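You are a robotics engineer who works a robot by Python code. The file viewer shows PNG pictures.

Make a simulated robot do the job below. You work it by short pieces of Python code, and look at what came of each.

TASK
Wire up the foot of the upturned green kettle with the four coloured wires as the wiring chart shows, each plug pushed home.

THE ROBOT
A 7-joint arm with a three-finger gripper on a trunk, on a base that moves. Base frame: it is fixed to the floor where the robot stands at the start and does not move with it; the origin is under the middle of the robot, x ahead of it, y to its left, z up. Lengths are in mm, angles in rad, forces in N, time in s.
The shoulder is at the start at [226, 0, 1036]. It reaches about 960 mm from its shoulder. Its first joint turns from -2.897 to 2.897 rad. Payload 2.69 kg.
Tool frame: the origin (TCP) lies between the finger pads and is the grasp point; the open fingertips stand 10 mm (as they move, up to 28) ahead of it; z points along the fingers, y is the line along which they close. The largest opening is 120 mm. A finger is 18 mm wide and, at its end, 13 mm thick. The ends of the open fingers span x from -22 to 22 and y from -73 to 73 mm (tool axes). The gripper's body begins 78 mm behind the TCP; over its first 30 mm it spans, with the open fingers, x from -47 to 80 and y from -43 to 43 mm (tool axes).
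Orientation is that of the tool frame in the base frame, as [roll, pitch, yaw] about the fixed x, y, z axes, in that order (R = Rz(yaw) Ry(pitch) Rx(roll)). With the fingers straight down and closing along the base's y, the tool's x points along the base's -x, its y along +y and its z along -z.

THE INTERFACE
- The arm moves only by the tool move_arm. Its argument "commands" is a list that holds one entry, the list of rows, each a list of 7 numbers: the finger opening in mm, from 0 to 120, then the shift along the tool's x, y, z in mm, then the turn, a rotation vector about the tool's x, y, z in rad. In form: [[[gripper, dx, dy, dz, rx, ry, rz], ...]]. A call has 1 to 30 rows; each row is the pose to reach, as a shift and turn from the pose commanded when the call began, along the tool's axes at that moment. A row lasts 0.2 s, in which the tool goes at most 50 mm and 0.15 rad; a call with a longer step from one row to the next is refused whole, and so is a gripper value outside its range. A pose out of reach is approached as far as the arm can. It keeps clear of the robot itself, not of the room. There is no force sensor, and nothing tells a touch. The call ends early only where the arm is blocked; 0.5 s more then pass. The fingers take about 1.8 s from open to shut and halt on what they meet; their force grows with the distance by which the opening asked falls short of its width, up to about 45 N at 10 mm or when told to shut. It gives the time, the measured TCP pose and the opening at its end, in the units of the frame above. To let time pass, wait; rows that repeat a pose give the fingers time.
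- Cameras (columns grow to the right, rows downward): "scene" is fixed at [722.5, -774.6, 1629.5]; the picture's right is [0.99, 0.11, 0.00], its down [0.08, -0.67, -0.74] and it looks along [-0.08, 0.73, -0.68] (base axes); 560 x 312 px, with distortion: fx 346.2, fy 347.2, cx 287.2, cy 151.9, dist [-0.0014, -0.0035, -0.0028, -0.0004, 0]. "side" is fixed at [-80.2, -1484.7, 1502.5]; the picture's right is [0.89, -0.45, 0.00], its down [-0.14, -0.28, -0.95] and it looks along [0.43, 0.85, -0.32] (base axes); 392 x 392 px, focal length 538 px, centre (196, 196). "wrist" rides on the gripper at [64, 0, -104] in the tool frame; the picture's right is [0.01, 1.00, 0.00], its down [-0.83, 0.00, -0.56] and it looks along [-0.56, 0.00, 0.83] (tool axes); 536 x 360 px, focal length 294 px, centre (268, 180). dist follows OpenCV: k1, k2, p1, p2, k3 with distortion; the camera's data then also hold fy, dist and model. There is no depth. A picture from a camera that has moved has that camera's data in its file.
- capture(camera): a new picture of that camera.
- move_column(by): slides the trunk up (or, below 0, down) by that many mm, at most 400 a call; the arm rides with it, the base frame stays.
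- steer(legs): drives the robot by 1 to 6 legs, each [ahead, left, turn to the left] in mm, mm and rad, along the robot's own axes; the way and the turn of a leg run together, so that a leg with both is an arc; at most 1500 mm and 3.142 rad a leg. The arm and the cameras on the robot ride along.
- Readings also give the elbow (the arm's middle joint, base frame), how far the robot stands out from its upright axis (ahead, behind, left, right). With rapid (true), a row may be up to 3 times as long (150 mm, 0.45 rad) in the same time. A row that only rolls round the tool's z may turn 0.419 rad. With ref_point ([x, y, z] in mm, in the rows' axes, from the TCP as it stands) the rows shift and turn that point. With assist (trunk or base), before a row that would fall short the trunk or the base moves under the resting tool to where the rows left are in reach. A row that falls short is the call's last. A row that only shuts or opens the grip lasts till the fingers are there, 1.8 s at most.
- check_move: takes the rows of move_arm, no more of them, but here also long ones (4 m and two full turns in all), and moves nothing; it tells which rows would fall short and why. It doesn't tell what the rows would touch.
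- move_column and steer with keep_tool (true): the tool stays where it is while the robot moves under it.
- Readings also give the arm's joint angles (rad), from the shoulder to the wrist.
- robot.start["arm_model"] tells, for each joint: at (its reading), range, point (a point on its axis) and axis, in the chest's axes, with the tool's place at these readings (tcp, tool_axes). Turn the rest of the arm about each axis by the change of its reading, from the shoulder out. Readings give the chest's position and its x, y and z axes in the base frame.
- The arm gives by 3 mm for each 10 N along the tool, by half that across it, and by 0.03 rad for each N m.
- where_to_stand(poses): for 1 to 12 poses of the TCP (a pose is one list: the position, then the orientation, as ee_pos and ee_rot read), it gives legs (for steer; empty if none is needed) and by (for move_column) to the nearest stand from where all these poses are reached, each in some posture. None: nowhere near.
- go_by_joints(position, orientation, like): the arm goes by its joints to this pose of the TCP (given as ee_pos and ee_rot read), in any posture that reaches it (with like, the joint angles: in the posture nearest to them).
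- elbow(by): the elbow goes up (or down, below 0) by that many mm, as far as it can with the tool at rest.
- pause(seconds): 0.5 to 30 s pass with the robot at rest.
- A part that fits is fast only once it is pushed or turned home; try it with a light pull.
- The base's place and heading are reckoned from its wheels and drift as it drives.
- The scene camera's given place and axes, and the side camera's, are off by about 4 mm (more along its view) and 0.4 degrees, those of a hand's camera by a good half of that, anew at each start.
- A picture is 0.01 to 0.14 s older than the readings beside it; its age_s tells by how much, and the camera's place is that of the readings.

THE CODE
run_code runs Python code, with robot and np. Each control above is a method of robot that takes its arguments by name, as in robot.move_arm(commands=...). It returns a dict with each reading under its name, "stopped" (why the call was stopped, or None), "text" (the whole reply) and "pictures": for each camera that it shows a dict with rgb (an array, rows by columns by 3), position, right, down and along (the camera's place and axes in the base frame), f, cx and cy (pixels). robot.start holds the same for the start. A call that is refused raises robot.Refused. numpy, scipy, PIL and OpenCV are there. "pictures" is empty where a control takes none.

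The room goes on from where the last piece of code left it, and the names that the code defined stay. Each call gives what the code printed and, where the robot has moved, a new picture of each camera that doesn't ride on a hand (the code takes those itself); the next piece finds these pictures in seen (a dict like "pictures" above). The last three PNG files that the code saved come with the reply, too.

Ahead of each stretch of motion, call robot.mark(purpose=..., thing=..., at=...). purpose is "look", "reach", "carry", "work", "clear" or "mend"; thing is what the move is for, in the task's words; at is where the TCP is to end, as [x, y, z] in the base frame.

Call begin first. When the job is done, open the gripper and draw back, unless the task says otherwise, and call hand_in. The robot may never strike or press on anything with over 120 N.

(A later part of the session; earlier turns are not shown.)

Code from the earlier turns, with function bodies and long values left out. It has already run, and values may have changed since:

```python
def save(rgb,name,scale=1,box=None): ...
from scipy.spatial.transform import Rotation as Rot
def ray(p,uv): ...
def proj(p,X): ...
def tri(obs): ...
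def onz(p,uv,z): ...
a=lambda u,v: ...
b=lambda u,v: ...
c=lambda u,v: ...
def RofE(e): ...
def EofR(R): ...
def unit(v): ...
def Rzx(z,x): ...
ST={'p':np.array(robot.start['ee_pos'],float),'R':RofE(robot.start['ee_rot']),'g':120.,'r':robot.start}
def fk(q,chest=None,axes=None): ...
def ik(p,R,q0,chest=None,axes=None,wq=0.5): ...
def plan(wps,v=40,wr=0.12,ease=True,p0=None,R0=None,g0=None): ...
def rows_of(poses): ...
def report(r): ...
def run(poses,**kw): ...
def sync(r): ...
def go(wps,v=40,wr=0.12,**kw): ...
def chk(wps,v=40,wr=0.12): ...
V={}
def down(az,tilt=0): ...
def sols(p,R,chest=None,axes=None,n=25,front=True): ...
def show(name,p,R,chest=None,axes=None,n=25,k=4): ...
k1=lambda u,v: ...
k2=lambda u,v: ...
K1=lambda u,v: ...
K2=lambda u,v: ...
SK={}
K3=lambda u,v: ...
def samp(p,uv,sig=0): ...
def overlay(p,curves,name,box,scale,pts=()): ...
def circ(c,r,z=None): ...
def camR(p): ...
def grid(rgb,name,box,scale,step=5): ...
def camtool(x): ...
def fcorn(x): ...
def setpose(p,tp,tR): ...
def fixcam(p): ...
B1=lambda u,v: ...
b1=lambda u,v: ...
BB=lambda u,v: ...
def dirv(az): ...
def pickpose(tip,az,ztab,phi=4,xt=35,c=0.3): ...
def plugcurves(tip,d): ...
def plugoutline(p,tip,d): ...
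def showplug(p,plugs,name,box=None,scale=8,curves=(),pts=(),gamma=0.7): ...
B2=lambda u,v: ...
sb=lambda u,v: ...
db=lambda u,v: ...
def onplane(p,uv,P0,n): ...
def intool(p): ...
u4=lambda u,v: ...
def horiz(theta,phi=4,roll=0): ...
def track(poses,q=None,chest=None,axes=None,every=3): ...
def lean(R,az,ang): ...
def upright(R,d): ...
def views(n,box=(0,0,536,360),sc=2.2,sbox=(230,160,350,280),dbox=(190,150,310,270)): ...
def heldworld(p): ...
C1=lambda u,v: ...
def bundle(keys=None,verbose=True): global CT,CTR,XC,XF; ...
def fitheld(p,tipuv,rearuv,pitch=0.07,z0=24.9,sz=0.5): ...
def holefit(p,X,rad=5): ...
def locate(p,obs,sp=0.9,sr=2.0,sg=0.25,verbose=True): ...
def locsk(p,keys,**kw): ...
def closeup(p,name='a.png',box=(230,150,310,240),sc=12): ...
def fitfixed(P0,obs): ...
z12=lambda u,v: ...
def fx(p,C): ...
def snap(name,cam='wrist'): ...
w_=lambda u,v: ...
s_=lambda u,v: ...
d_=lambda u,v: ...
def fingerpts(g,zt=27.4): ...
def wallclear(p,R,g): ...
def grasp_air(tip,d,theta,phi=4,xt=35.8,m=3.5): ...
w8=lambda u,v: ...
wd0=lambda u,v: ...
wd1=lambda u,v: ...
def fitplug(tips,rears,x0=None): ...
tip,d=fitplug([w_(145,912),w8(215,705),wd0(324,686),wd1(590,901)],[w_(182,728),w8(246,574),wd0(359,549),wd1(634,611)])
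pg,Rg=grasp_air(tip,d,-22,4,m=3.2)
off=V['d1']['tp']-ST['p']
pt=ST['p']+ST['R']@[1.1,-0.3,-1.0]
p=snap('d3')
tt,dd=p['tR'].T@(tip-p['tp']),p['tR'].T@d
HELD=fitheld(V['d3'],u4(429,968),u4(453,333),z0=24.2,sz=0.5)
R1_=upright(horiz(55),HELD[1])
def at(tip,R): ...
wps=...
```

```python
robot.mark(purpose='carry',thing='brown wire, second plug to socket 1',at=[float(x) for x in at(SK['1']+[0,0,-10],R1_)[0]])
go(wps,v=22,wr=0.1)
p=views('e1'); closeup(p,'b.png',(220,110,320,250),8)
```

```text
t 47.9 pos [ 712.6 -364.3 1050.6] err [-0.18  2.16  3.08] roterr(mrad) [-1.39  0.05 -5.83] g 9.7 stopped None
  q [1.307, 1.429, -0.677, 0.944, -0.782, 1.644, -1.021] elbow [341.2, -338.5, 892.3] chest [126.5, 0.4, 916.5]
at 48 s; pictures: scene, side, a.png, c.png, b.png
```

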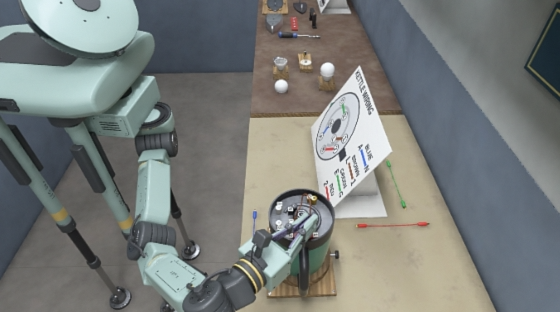

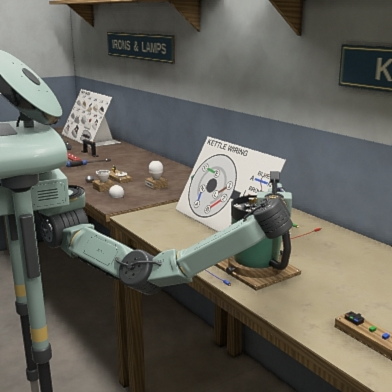

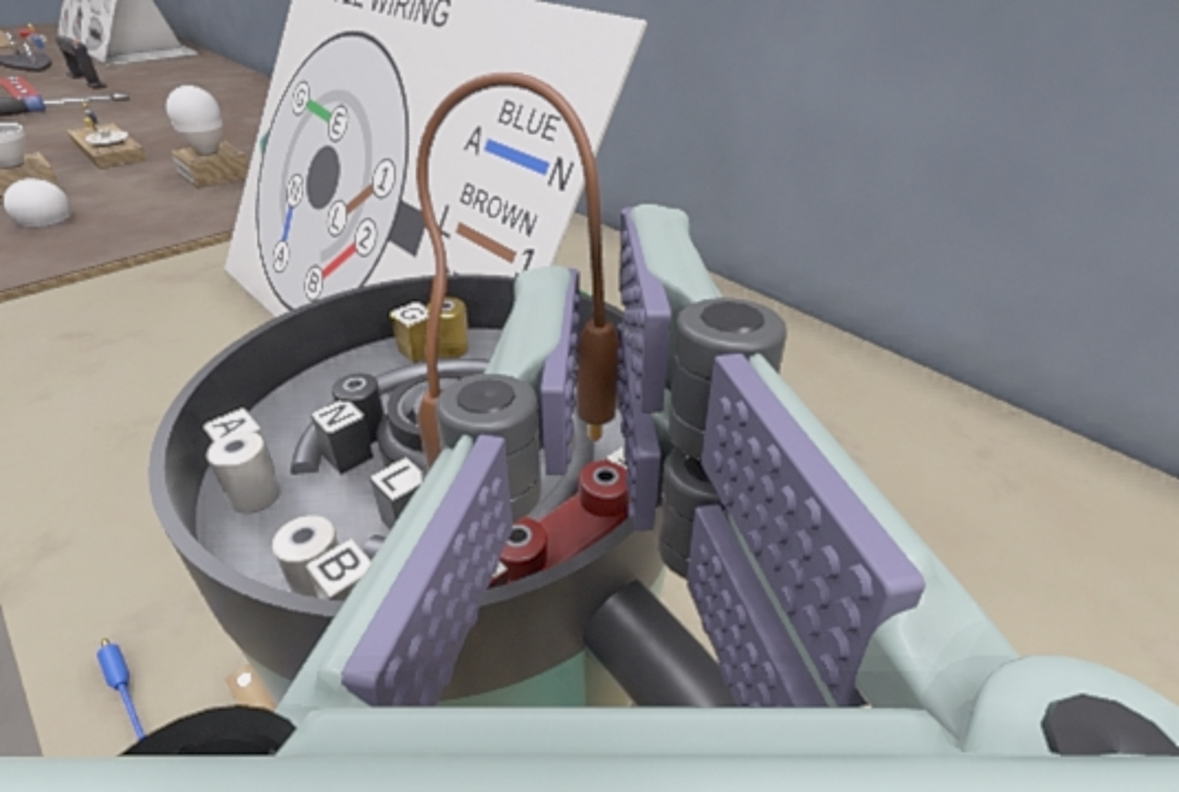

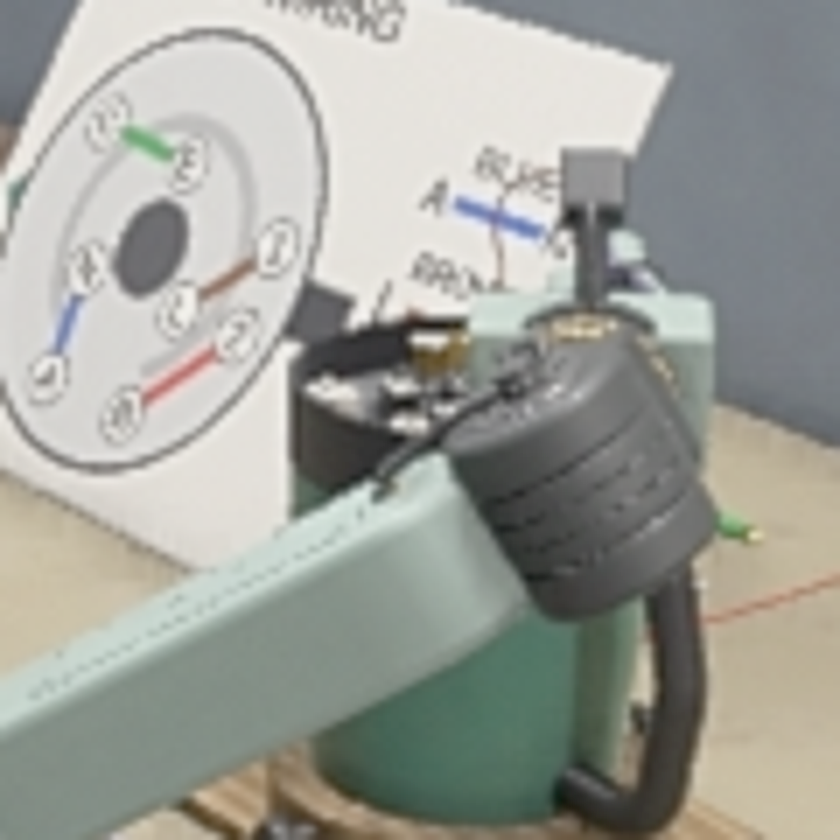

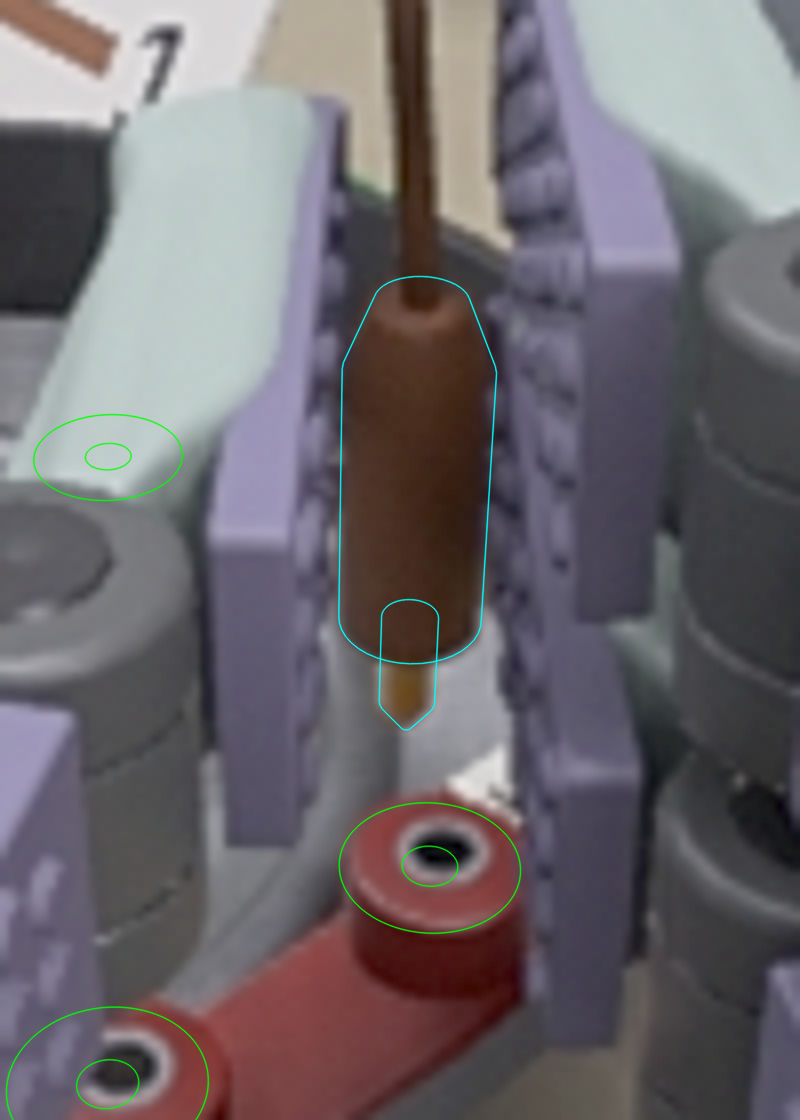

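```python
def rel(p,k):
    e=heldworld(p)[0]-SK[k]; print('\ntip-socket',e,'offset',p['tp']-ST['p']); return e
p=V['e1']; locsk(p,'ABN12'); e=rel(p,'1')
go([(ST['p']-e+[0,0,1.5],None,None)],v=4)
p=snap('e2'); locsk(p,'ABN'); e=rel(p,'1'); closeup(p)
```

```text
A [106.7  202.83] 94; B [137.97 243.39] 97; N [161.36 174.55] 79; 1 [275.33 216.38] 86; 2 [235.7  243.51] 79; pose shift [-1.43 -0.27 -0.36 -0.1   0.64 -1.38] resid [ 0.27 -0.06 -0.25  0.02 -0.09 -0.    0.14  0.11 -0.09 -0.02]

tip-socket [-2.1   2.34 11.48] offset [-2.28  2.57  2.54]
t 49.2 pos [ 714.5 -367.  1039. ] err [-0.38  1.8   1.47] roterr(mrad) [-2.46  0.03 -8.81] g 9.7 stopped None
  q [1.304, 1.415, -0.682, 0.935, -0.789, 1.646, -1.042] elbow [339.7, -342.1, 885.9] chest [126.5, 0.4, 916.5]
A [ 94.3  187.83] 97; B [124.67 227.9 ] 98; N [151.8  160.51] 88; pose shift [-1.22  0.66  0.56 -0.07  0.32 -0.66] resid [ 0.08  0.07 -0.18 -0.05  0.08 -0.03]

tip-socket [ 0.8  -0.65  0.59] offset [-1.45  1.94  1.64]
at 49 s; pictures: scene, side, a.png
```

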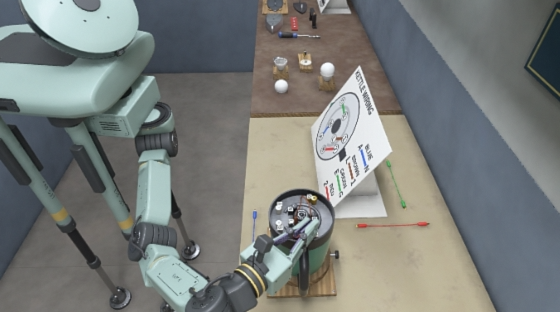

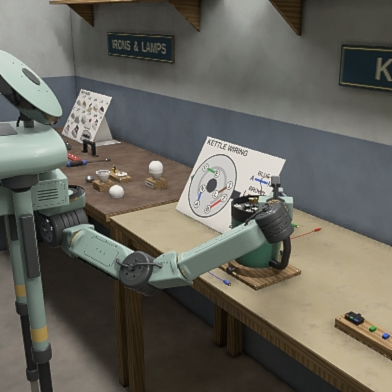

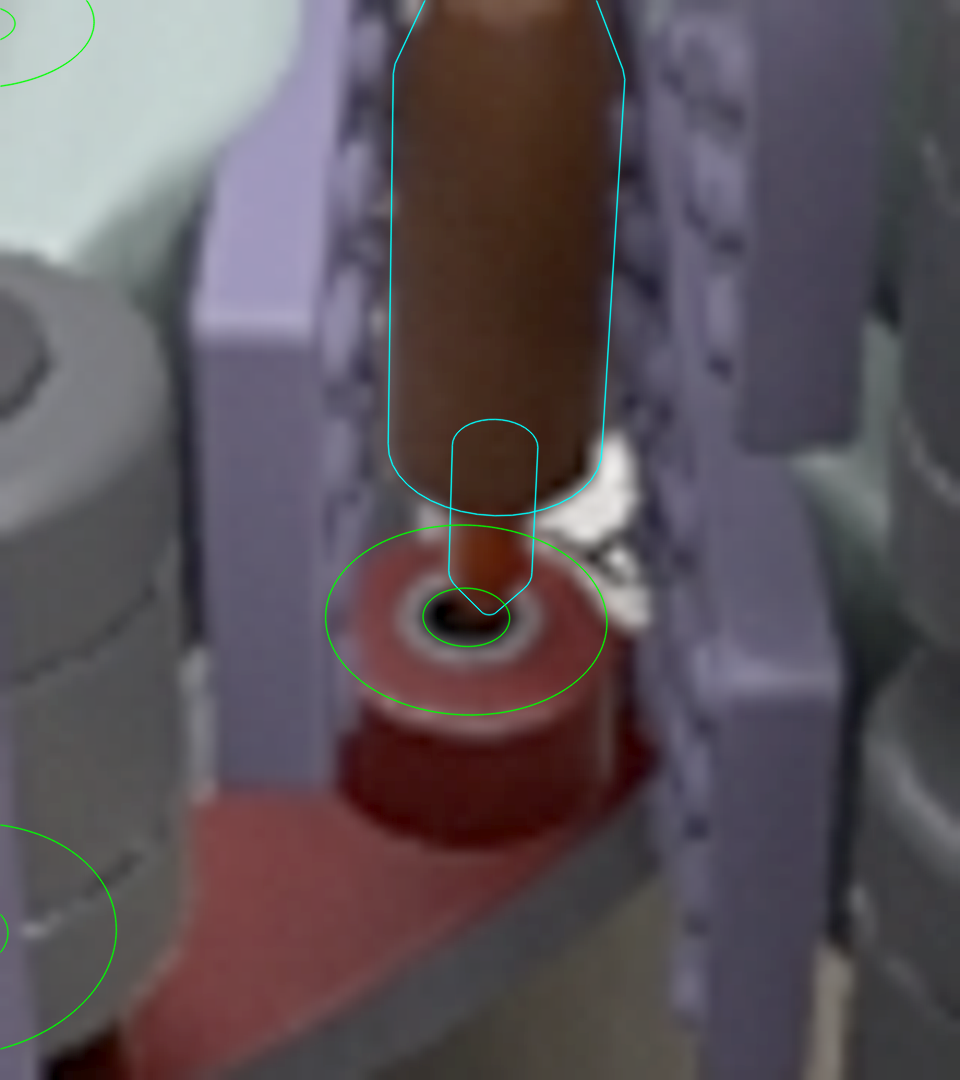

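```python
robot.mark(purpose='work',thing='brown plug into socket 1',at=[float(x) for x in ST['p']+[-0.7,0.5,-10.5]])
go([(ST['p']+[-0.75,0.55,-0.8],None,None),(ST['p']+[-0.75,0.55,-7],None,None)],v=2.0)
p=snap('e3'); locsk(p,'ABN'); e=rel(p,'1'); closeup(p,box=(230,120,310,220),sc=10)
```

```text
t 50.7 pos [ 713.2 -366.9 1033.6] err [-0.93  1.35  3.07] roterr(mrad) [-0.4  -6.79 -8.6 ] g 9.7 stopped None
  q [1.309, 1.398, -0.681, 0.949, -0.791, 1.641, -1.047] elbow [338.7, -339.3, 882.9] chest [126.2, 0.5, 916.6]
A [ 92.46 179.8 ] 107; B [123.19 219.01] 111; N [151.29 153.45] 97; pose shift [-0.57  0.13  0.31  0.33 -0.09 -0.47] resid [ 0.12 -0.   -0.12  0.07 -0.01 -0.09]

tip-socket [-0.04 -0.81 -4.47] offset [-1.9   1.12  3.4 ]
at 51 s; pictures: scene, side, a.png
```

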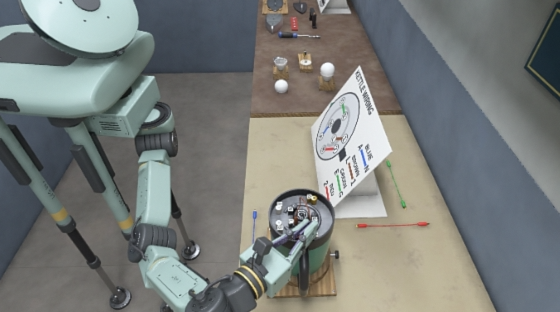

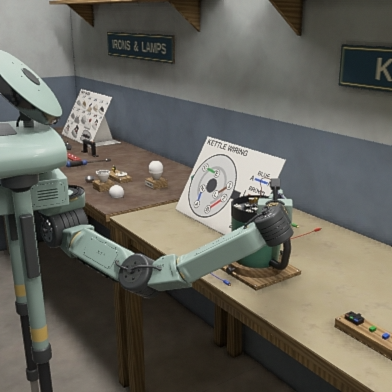

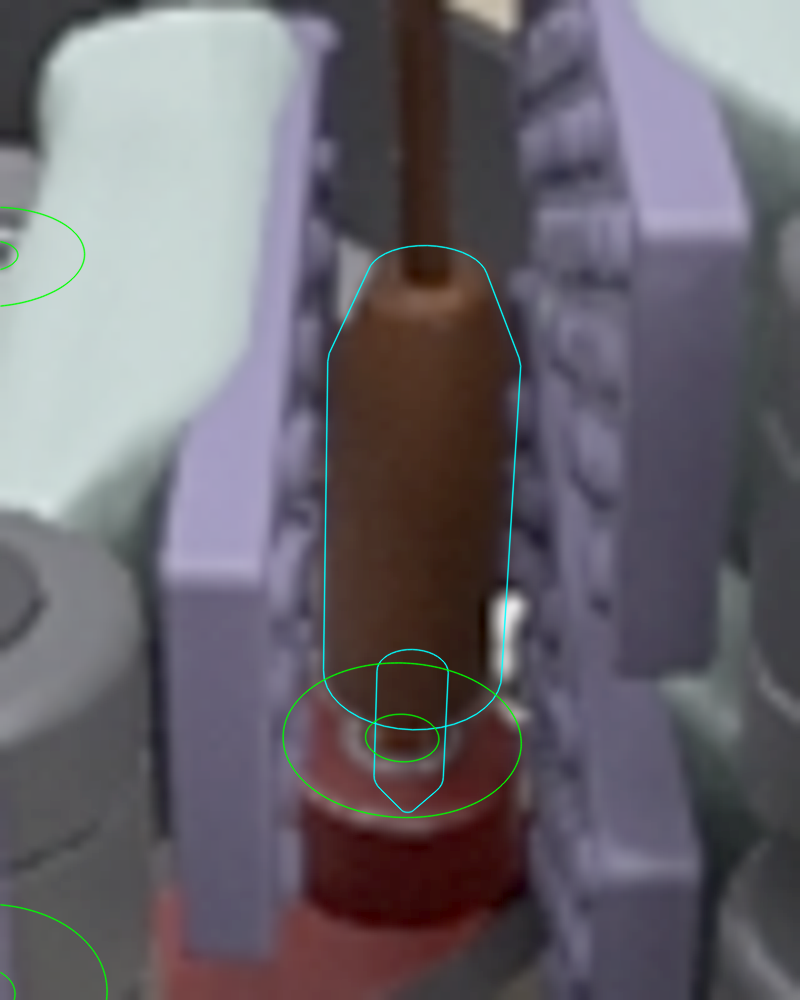

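```python
z0=ST['p']-ST['R'][:,1]*0.5
go([(z0+[0,0,-2],None,None),(z0+[0,0,-9.0],None,None)],v=2.0)
p=snap('e4'); locsk(p,'ABN'); e=rel(p,'1'); closeup(p,'a.png',box=(230,120,310,220),sc=9)
```

```text
t 52.3 pos [ 711.4 -367.4 1029.5] err [-2.32  0.56  7.98] roterr(mrad) [  1.92 -14.83 -17.35] g 9.7 stopped None
  q [1.318, 1.381, -0.682, 0.972, -0.794, 1.63, -1.052] elbow [341.3, -340.8, 872.9] chest [126.3, 0.6, 916.6]
A [ 89.5  172.64] 101; B [121.29 211.24] 105; N [149.88 146.68] 90; pose shift [-0.24  0.28  0.05  0.29  0.06 -0.87] resid [ 0.18 -0.13 -0.13  0.1  -0.06  0.01]

tip-socket [-0.53 -0.56 -9.5 ] offset [-2.41  1.13  7.24]
at 52 s; pictures: scene, side, a.png
```

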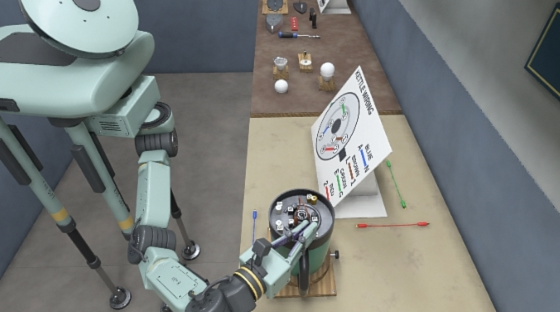

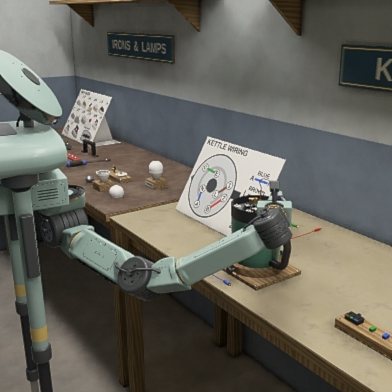

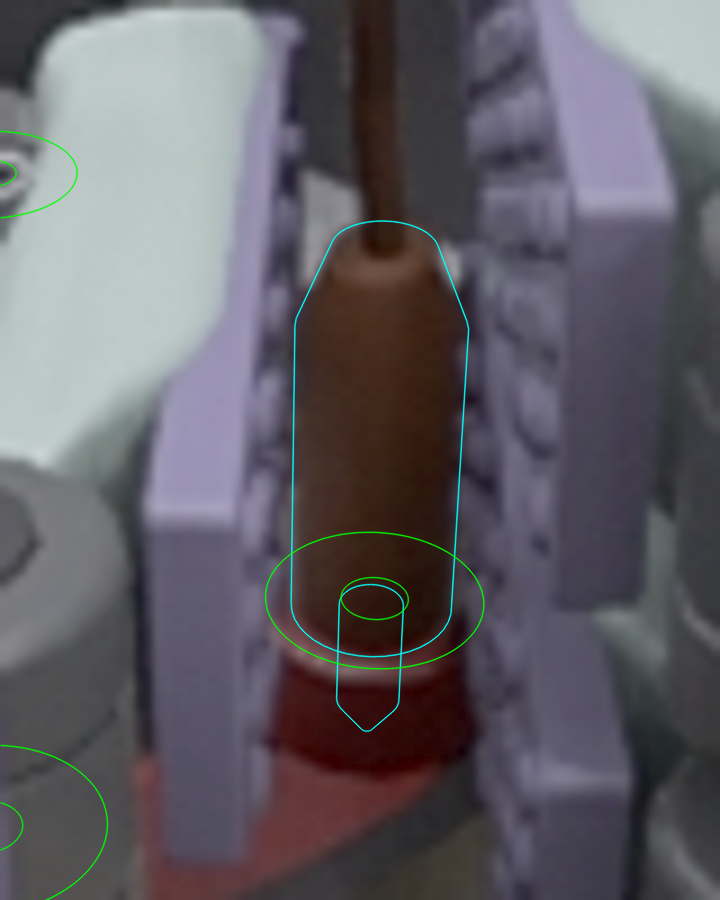

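```python
go([(ST['p']+[0,0,7.8],None,None)],v=2.6)
p=snap('e5'); locsk(p,'ABN'); e=rel(p,'1'); closeup(p,'a.png',box=(230,120,310,220),sc=9)
print(tri([a(124,822),b(207,697)]))
print(onz(*BB(246,108),804.5),onz(*BB(256,718),804.5))
```

```text
t 53.6 pos [ 713.4 -367.4 1028.2] err [-0.32  0.56 -1.12] roterr(mrad) [ 1.01  3.47 -6.98] g 9.7 stopped None
  q [1.309, 1.396, -0.684, 0.949, -0.794, 1.648, -1.045] elbow [340.5, -337.4, 878.2] chest [126.6, 0.4, 916.3]
A [ 90.78 173.58] 109; B [121.55 212.28] 112; N [150.74 147.05] 99; pose shift [-0.88  0.39  0.16  0.54 -0.13 -0.24] resid [ 0.21 -0.08 -0.1   0.12 -0.14 -0.08]

tip-socket [-0.45 -0.5  -9.67] offset [-1.38  1.08 -0.44]
(array([ 561.19, -164.25,  805.35]), [0.1, 0.1])
[ 558.55 -145.01  804.5 ] [ 563.63 -179.78  804.5 ]
at 54 s; pictures: scene, side, a.png
```

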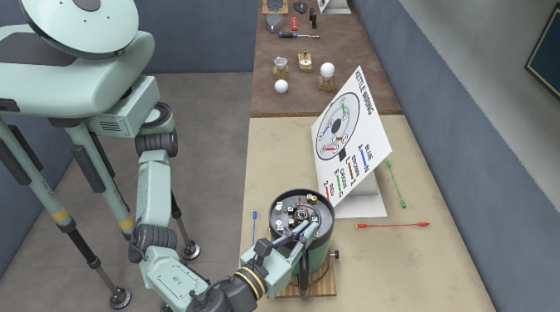

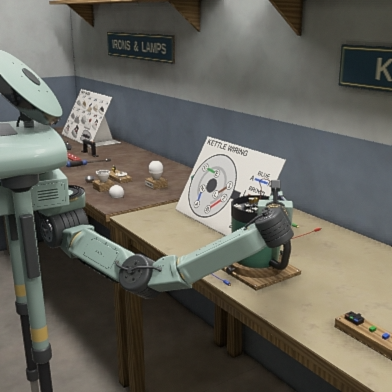

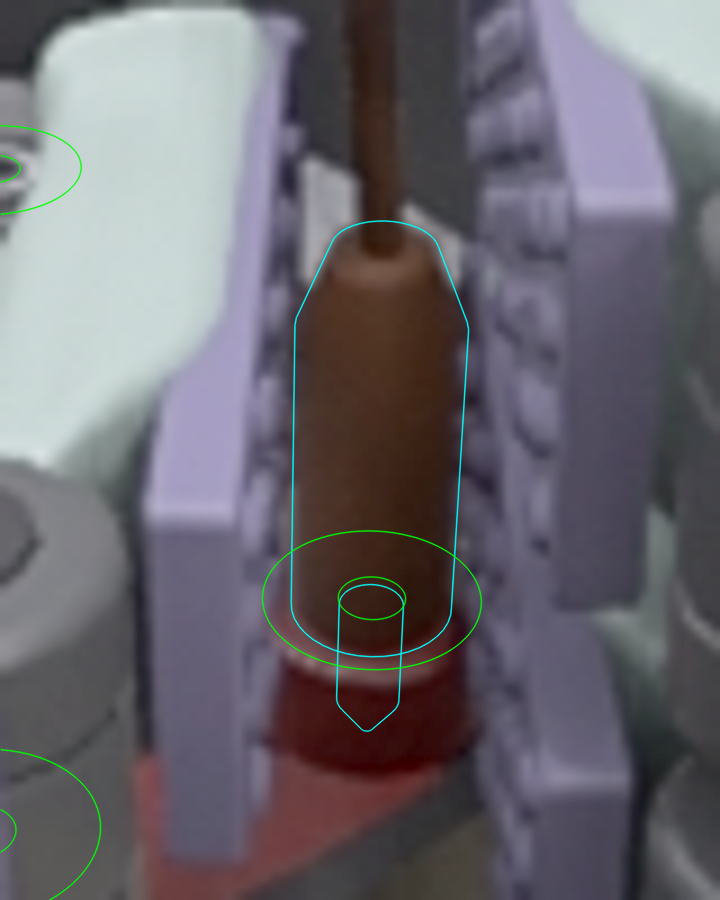

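```python
def release(dz=-2.0,back=35,up=10,g=18,thing=''):
    pn=ST['p']+[0,0,dz]; z=ST['R'][:,2]; end=pn-z*back+[0,0,up]
    robot.mark(purpose='clear',thing=thing,at=[float(x) for x in end])
    ps=[(pn,ST['R'],ST['g']),(pn,ST['R'],g)]+plan([(pn-z*10+[0,0,2],None,g),(end,None,g+4)],v=15,p0=pn,g0=g)
    return run(ps)
release(thing='brown plug in socket 1')
p=snap('e6'); grid(p['rgb'],'a.png',(60,20,400,280),3.5)
bt=onz(*BB(246,108),804.5); pp,RR=pickpose(bt,98.3,799.7,xt=35.8)
robot.mark(purpose='reach',thing='blue wire, plug farthest from the kettle',at=[float(x) for x in pp])
r=robot.move_column(by=119); ST['p']=ST['p']+[0,0,119]; report(r)
wps=[((610,-320,1080),down(-150,-50),22),((555,-220,1000),down(-205,-10),22),((556,-178,930),down(-245,2),22),(pp+[0,0,40],RR,22)]
track(plan(wps,v=45,wr=0.14)); chk(wps,v=45,wr=0.14)
```

```text
t 56.0 pos [ 691.1 -395.3 1040.3] err [-2.55  1.23  0.46] roterr(mrad) [-1.39  0.05 -7.83] g 22.3 stopped None
  q [1.318, 1.449, -0.665, 0.836, -0.778, 1.73, -1.073] elbow [334.7, -345.4, 899.4] chest [126.5, 0.4, 916.5]
t 57.9 pos [ 691.4 -393.4 1159.8] err [-2.25  3.13  0.96] roterr(mrad) [-1.37  0.12 -6.83] g 22.3 stopped None
  q [1.319, 1.449, -0.672, 0.838, -0.775, 1.726, -1.077] elbow [337.0, -344.5, 1019.2] chest [125.7, -0.2, 1036.5]
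0 [1.35, 1.43, -0.69, 0.9, -0.79, 1.71, -1.05] err 0.0 elb [ 327. -347. 1015.]
3 [1.6, 1.37, -0.8, 1.43, -0.98, 1.54, -0.74] err 0.0 elb [ 241. -358.  988.]
6 [1.79, 1.43, -0.91, 1.81, -1.17, 1.48, -0.38] err 0.0 elb [ 173. -357. 1007.]
9 [1.86, 1.57, -0.99, 2.01, -1.27, 1.47, 0.1] err 0.0 elb [ 150. -353. 1056.]
12 [1.85, 1.75, -1.08, 2.12, -1.27, 1.54, 0.56] err 0.0 elb [ 160. -346. 1119.]
15 [1.77, 1.91, -1.19, 2.15, -1.2, 1.59, 0.98] err 0.0 elb [ 192. -335. 1169.]
18 [1.7, 1.96, -1.32, 2.16, -1.15, 1.53, 1.39] err 0.0 elb [ 215. -332. 1180.]
21 [1.65, 1.95, -1.48, 2.16, -1.16, 1.42, 1.77] err 0.0 elb [ 233. -335. 1173.]
23 [1.64, 1.93, -1.56, 2.17, -1.2, 1.35, 1.91] err 0.0 elb [ 238. -339. 1163.]
every row is in reach
at 58 s; pictures: scene, side, a.png
```

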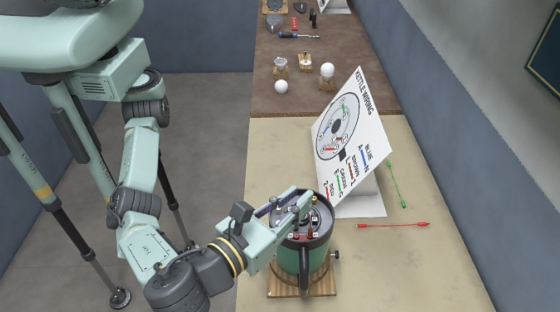

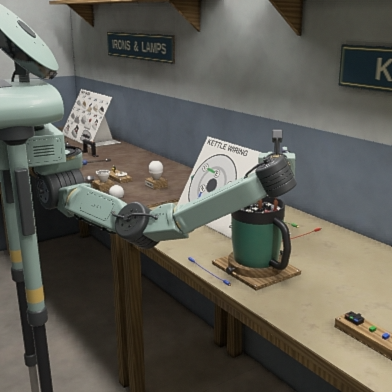

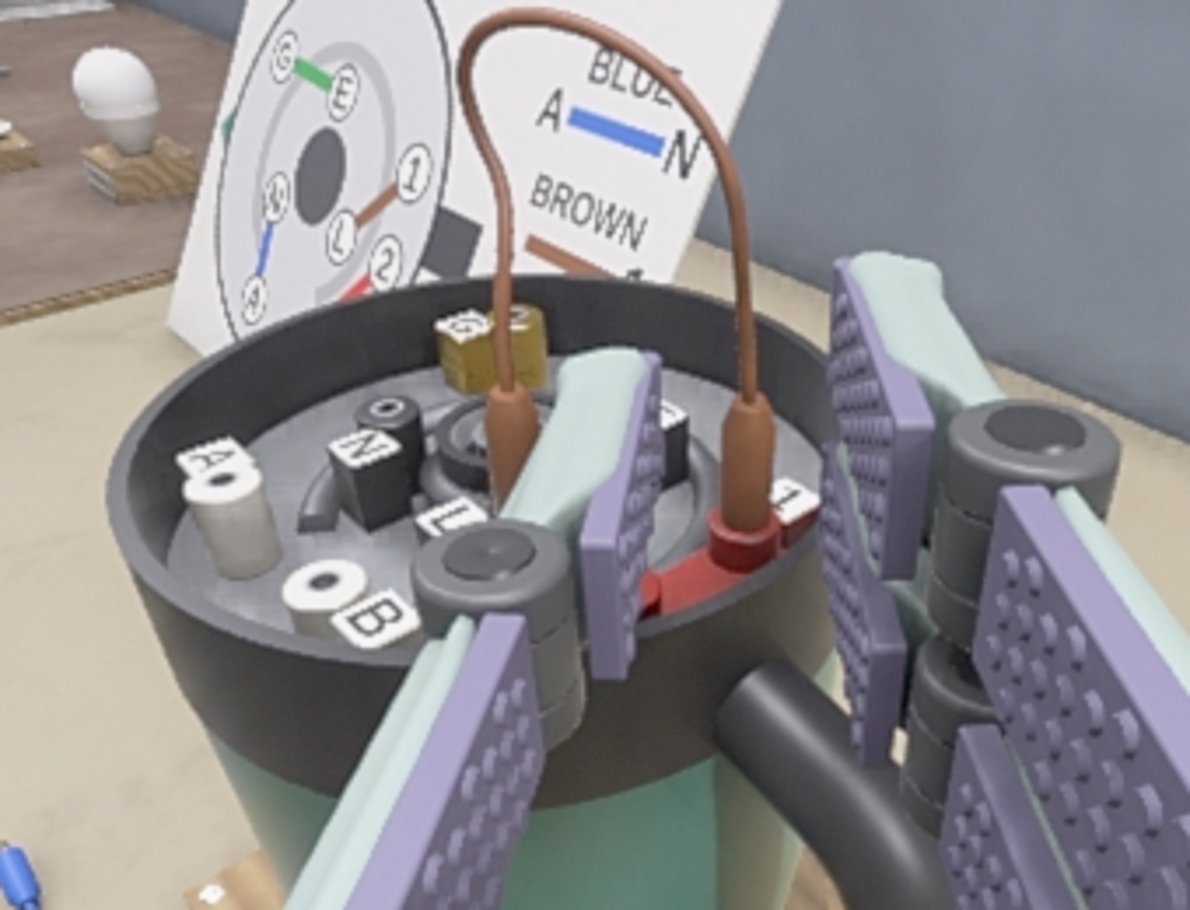

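```python
wps[0]=((592,-335,1090),down(-150,-50),22)
wps[-1]=(pp+[0,0,13],RR,22)
go(wps,v=45,wr=0.14)
p=snap('f1'); print(p['tp']-ST['p']); showplug(p,[(bt,dirv(98.3))],'a.png',(205,60,345,200),8)
```

```text
t 63.3 pos [ 564.9 -177.5  843.4] err [0.92 4.74 1.13] roterr(mrad) [ 3.07  1.04 -4.02] g 22.3 stopped None
  q [1.623, 1.822, -1.571, 2.18, -1.297, 1.401, 1.963] elbow [241.3, -349.5, 1117.4] chest [126.6, 0.4, 1032.3]
[0.27 3.96 0.6 ]
at 63 s; pictures: scene, side, a.png
```

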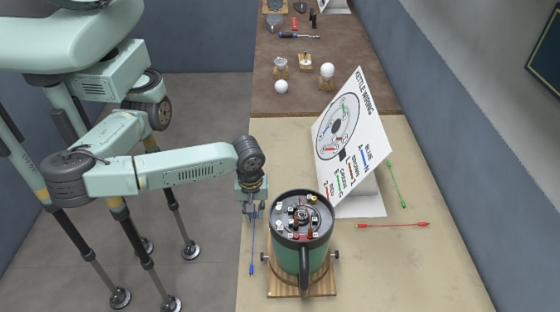

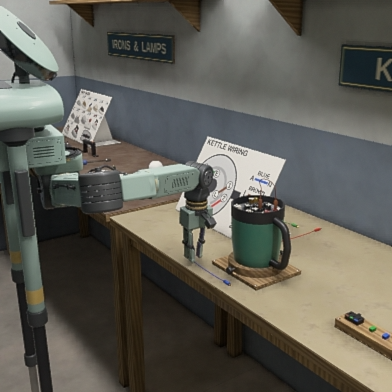

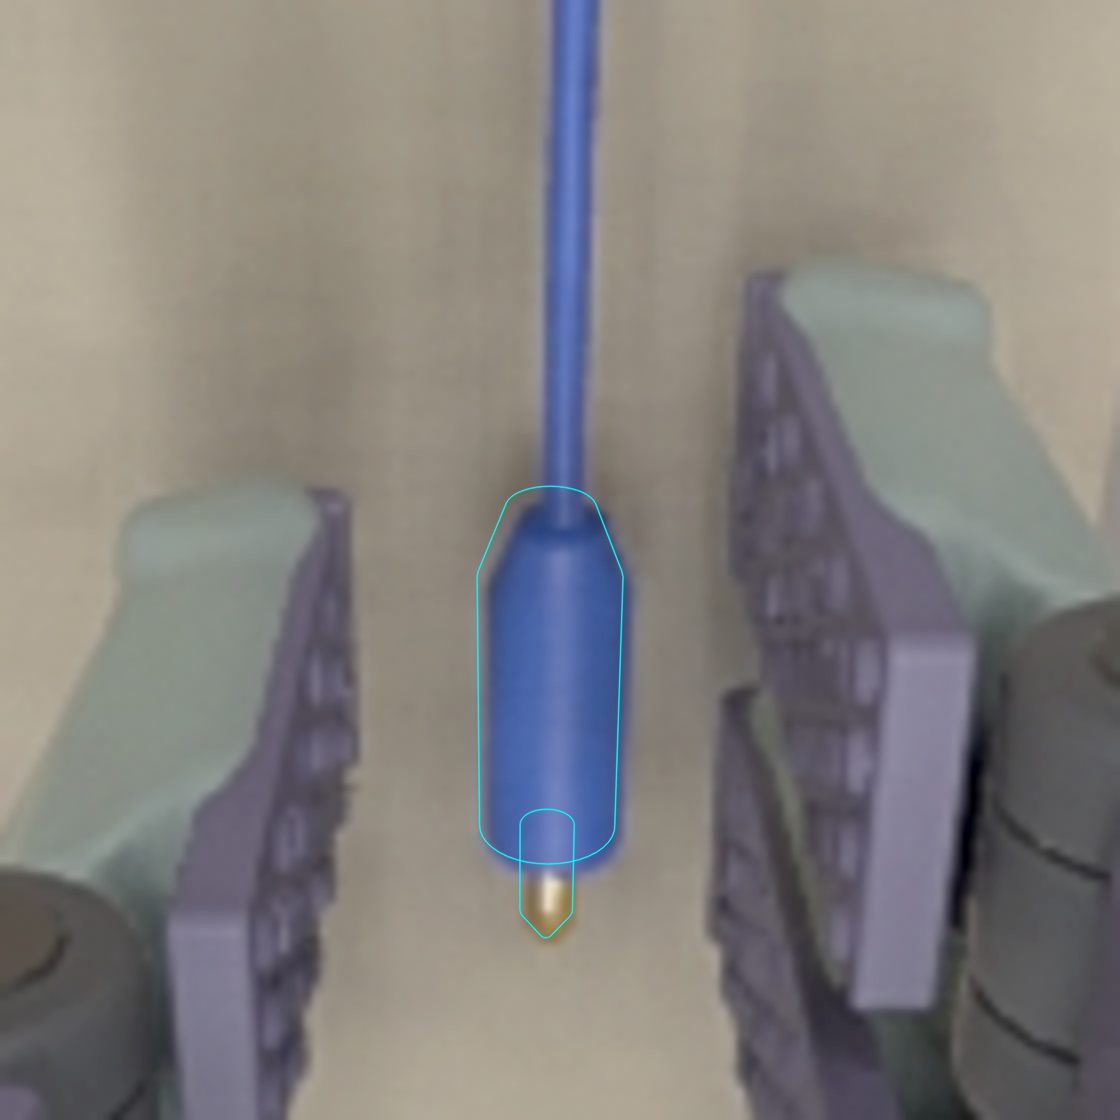

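```python
def resync(p): ST['p']=p['tp'].copy(); ST['R']=p['tR'].copy()
F1=lambda u,v:(V['f1'],(205+u/8,60+v/8))
def pick(p,tipuv,rearuv,ztab=799.6,xt=36.0,c=-0.3):
    tip=onz(p,tipuv,ztab+4.75); rr=onz(p,rearuv,ztab+4.75); az=np.degrees(np.arctan2(*(tip-rr)[1::-1]))
    print('tip',tip,'len',np.linalg.norm(tip-rr),'az',az)
    resync(p); pp,RR=pickpose(tip,az,ztab,xt=xt,c=c-0.4); print('move',pp-ST['p'],Rot.from_matrix(RR@ST['R'].T).as_rotvec()*1000)
    return pp,RR
def dopick(pp,RR):
    ps=plan([(pp+[0,0,5],RR,18),(pp,RR,17)],v=6,ease=False)+[(pp,RR,17),(pp,RR,3)]
    run(ps)
pp,RR=pick(V['f1'],F1(549,944)[1],F1(563,524)[1])
dopick(pp,RR)
p=snap('f2'); grid(p['rgb'],'a.png',(235,120,310,215),12); print(p['tp']-ST['p'])
```

```text
tip [ 558.17 -144.05  804.35] len 34.0320333219408 az 97.37103617084352
move [ -1.24  -3.21 -14.7 ] [ -3.27  -0.87 -11.73]
t 64.8 pos [ 562.8 -183.4  829.2] err [-0.21 -1.91  1.03] roterr(mrad) [-6.09  1.83 -2.68] g 9.2 stopped None
  q [1.627, 1.812, -1.604, 2.187, -1.33, 1.382, 1.976] elbow [240.7, -351.5, 1118.0] chest [126.7, 0.3, 1032.2]
[-0.86 -1.7   1.05]
at 65 s; pictures: scene, side, a.png
```

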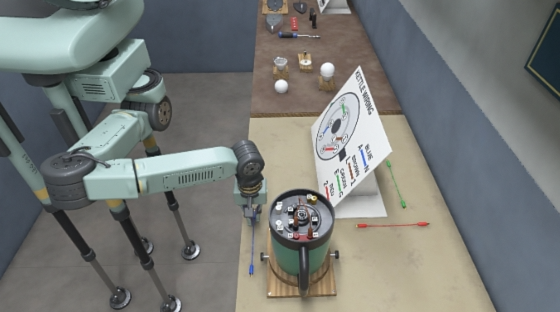

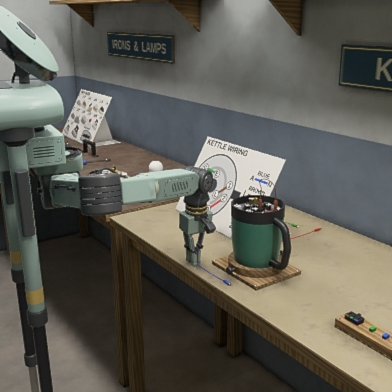

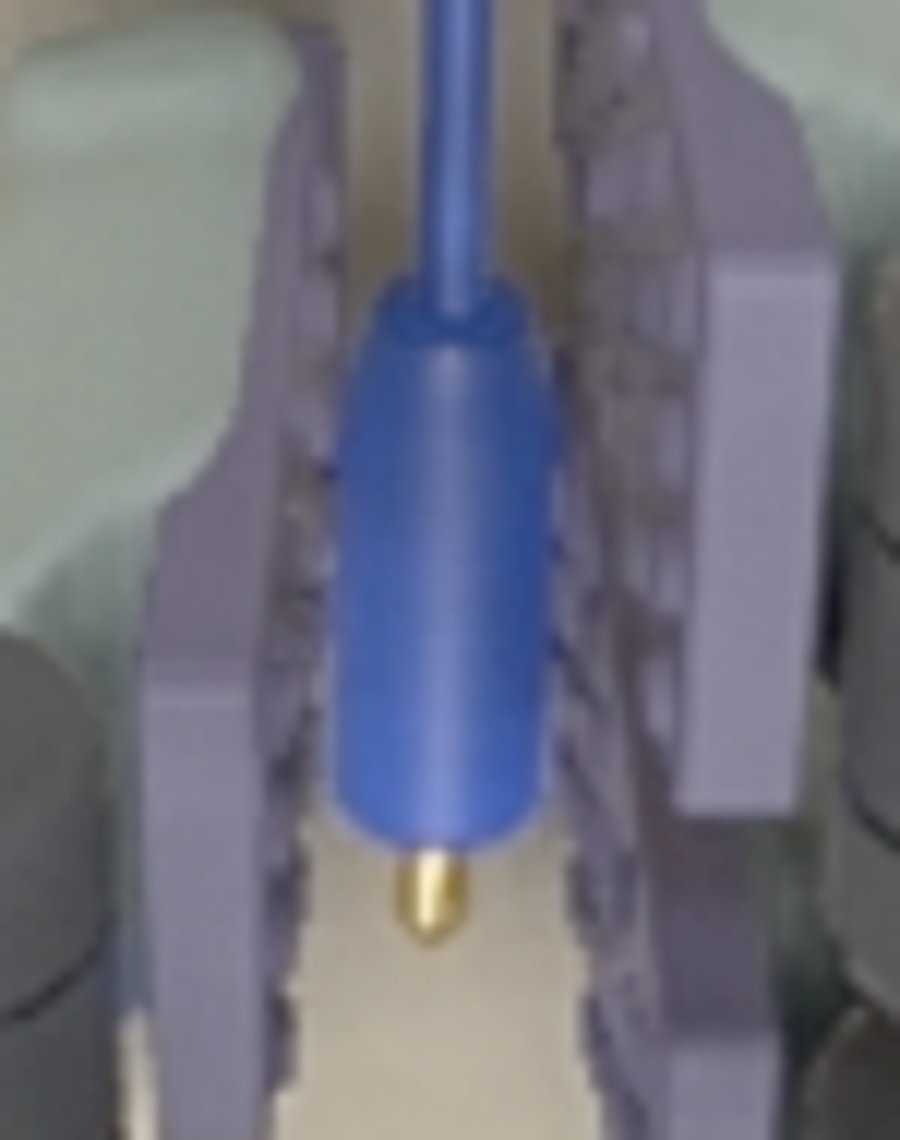

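```python
HELD=fitheld(V['f2'],u4(431,944),u4(455,310))
RA=upright(horiz(66),HELD[1])
wps=[((562,-190,925),down(104,4),None),((565,-180,1015),down(185,-3),None),((570,-215,1055),down(238,-25),None),((575,-285,1075),lean(horiz(64),150,36),None),at(SK['A']+[-3,0,22],lean(RA,160,8))]
ps=plan(wps,v=38,wr=0.135)
for p,R,g in ps[::2]+ps[-1:]:
    r=-R@HELD[1]; print(np.round(p),'rear az %.0f tilt %.0f'%(np.degrees(np.arctan2(r[1],r[0]))%360,np.degrees(np.arccos(r[2]))),'clear %.0f'%wallclear(p,R,10)[0],'body',np.round(p+R@[-47,0,-80]))
track(ps); chk(wps,v=38,wr=0.135); print(len(ps))
```

```text
held [-36.53  -0.41  27.08  -0.02   0.07] [-0.01  0.45  0.01 -0.34  0.43  0.2 ]
[ 563. -183.  841.] rear az 277 tilt 90 clear 78 body [ 557. -142.  924.]
[ 562. -188.  907.] rear az 282 tilt 90 clear 76 body [ 553. -148.  990.]
[ 562. -189.  938.] rear az 295 tilt 89 clear 81 body [ 543. -151. 1020.]
[ 563. -187.  955.] rear az 310 tilt 88 clear 82 body [ 533. -154. 1036.]
[ 564. -185.  972.] rear az 325 tilt 86 clear 81 body [ 524. -160. 1052.]
[ 564. -183.  989.] rear az 340 tilt 85 clear 75 body [ 518. -169. 1068.]
[ 565. -181. 1006.] rear az 356 tilt 83 clear 72 body [ 514. -179. 1084.]
[ 566. -184. 1020.] rear az 10 tilt 80 clear 72 body [ 512. -197. 1095.]
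[ 567. -194. 1031.] rear az 24 tilt 74 clear 69 body [ 512. -224. 1100.]
[ 568. -203. 1042.] rear az 38 tilt 68 clear 69 body [ 517. -250. 1103.]
[ 570. -213. 1052.] rear az 53 tilt 62 clear 68 body [ 527. -274. 1107.]
[ 571. -227. 1058.] rear az 64 tilt 51 clear 58 body [ 528. -299. 1098.]
[ 572. -242. 1063.] rear az 79 tilt 40 clear 52 body [ 530. -322. 1083.]
[ 573. -257. 1067.] rear az 101 tilt 33 clear 51 body [ 536. -343. 1068.]
[ 574. -273. 1072.] rear az 129 tilt 31 clear 57 body [ 547. -360. 1054.]
[ 582. -287. 1073.] rear az 151 tilt 32 clear 57 body [ 564. -373. 1041.]
[ 614. -297. 1064.] rear az 154 tilt 16 clear 40 body [ 590. -378. 1026.]
[ 632. -302. 1059.] rear az 160 tilt 8 clear 34 body [ 604. -381. 1018.]
[ 632. -302. 1059.] rear az 160 tilt 8 clear 34 body [ 604. -381. 1018.]
0 [1.63, 1.82, -1.57, 2.18, -1.3, 1.4, 1.95] err 0.0 elb [ 240. -350. 1121.]
3 [1.66, 1.89, -1.37, 2.11, -1.14, 1.56, 1.74] err 0.0 elb [ 231. -341. 1151.]
6 [1.64, 1.86, -1.29, 2.1, -1.14, 1.64, 1.37] err 0.0 elb [ 237. -343. 1146.]
9 [1.62, 1.84, -1.2, 2.08, -1.15, 1.72, 1.01] err 0.0 elb [ 244. -345. 1139.]
12 [1.59, 1.81, -1.12, 2.06, -1.15, 1.8, 0.64] err 0.0 elb [ 252. -347. 1132.]
15 [1.6, 1.71, -1.01, 2.04, -1.17, 1.83, 0.24] err 0.0 elb [ 245. -354. 1100.]
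18 [1.61, 1.58, -0.92, 1.98, -1.15, 1.86, -0.18] err 0.0 elb [ 242. -360. 1058.]
21 [1.59, 1.47, -0.83, 1.89, -1.11, 1.89, -0.56] err 0.0 elb [ 247. -361. 1018.]
24 [1.62, 1.25, -0.72, 1.85, -1.08, 1.8, -0.85] err 0.0 elb [ 234. -351.  945.]
27 [1.58, 1.07, -0.62, 1.75, -0.99, 1.75, -1.13] err 0.0 elb [ 244. -330.  885.]
30 [1.5, 0.98, -0.55, 1.59, -0.86, 1.75, -1.34] err 0.0 elb [ 269. -312.  855.]
33 [1.43, 1.05, -0.63, 1.4, -0.82, 1.75, -1.12] err 0.0 elb [ 293. -321.  879.]
34 [1.42, 1.07, -0.64, 1.37, -0.81, 1.76, -1.1] err 0.0 elb [ 297. -322.  883.]
every row is in reach
35
at 65 s; pictures: scene, side
```

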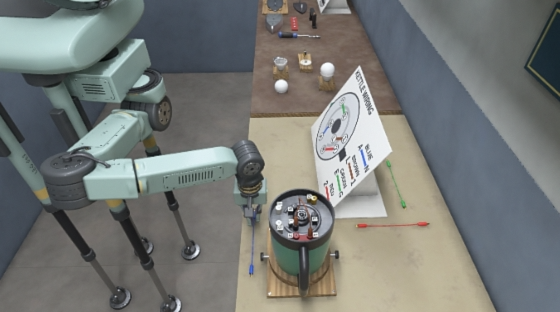

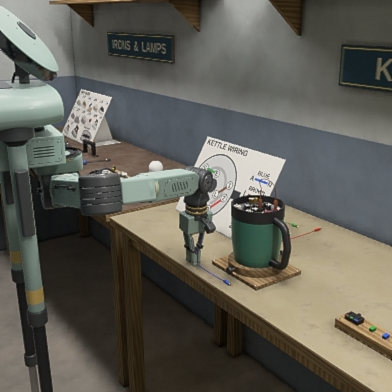

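```python
robot.mark(purpose='carry',thing='blue wire, first plug to socket A',at=[float(x) for x in at(SK['A']+[0,0,-10],RA)[0]])
wps[1]=((565,-180,1015),down(180,-5),None); wps[2]=((570,-215,1055),down(232,-28),None)
ps=plan(wps,v=45,wr=0.145); print(len(ps))
run(ps)
p=views('g1',sbox=(220,160,340,280)); closeup(p,'b.png',(220,110,320,250),8)
```

```text
32
t 71.4 pos [ 613.2 -297.4 1065. ] err [ 0.27 -0.79  0.47] roterr(mrad) [-4.21  0.69  0.51] g 9.2 stopped None
  q [1.518, 1.075, -0.721, 1.459, -0.764, 1.698, -1.244] elbow [262.6, -328.5, 887.0] chest [126.3, -0.1, 1034.2]
t 72.2 pos [ 631.7 -301.1 1059.7] err [-0.15  1.31  0.4 ] roterr(mrad) [-3.78 -0.11 -1.78] g 9.2 stopped None
  q [1.484, 1.105, -0.752, 1.379, -0.74, 1.703, -1.147] elbow [277.9, -331.4, 897.3] chest [126.4, -0.1, 1034.2]
at 73 s; pictures: scene, side, a.png, c.png, b.png
```

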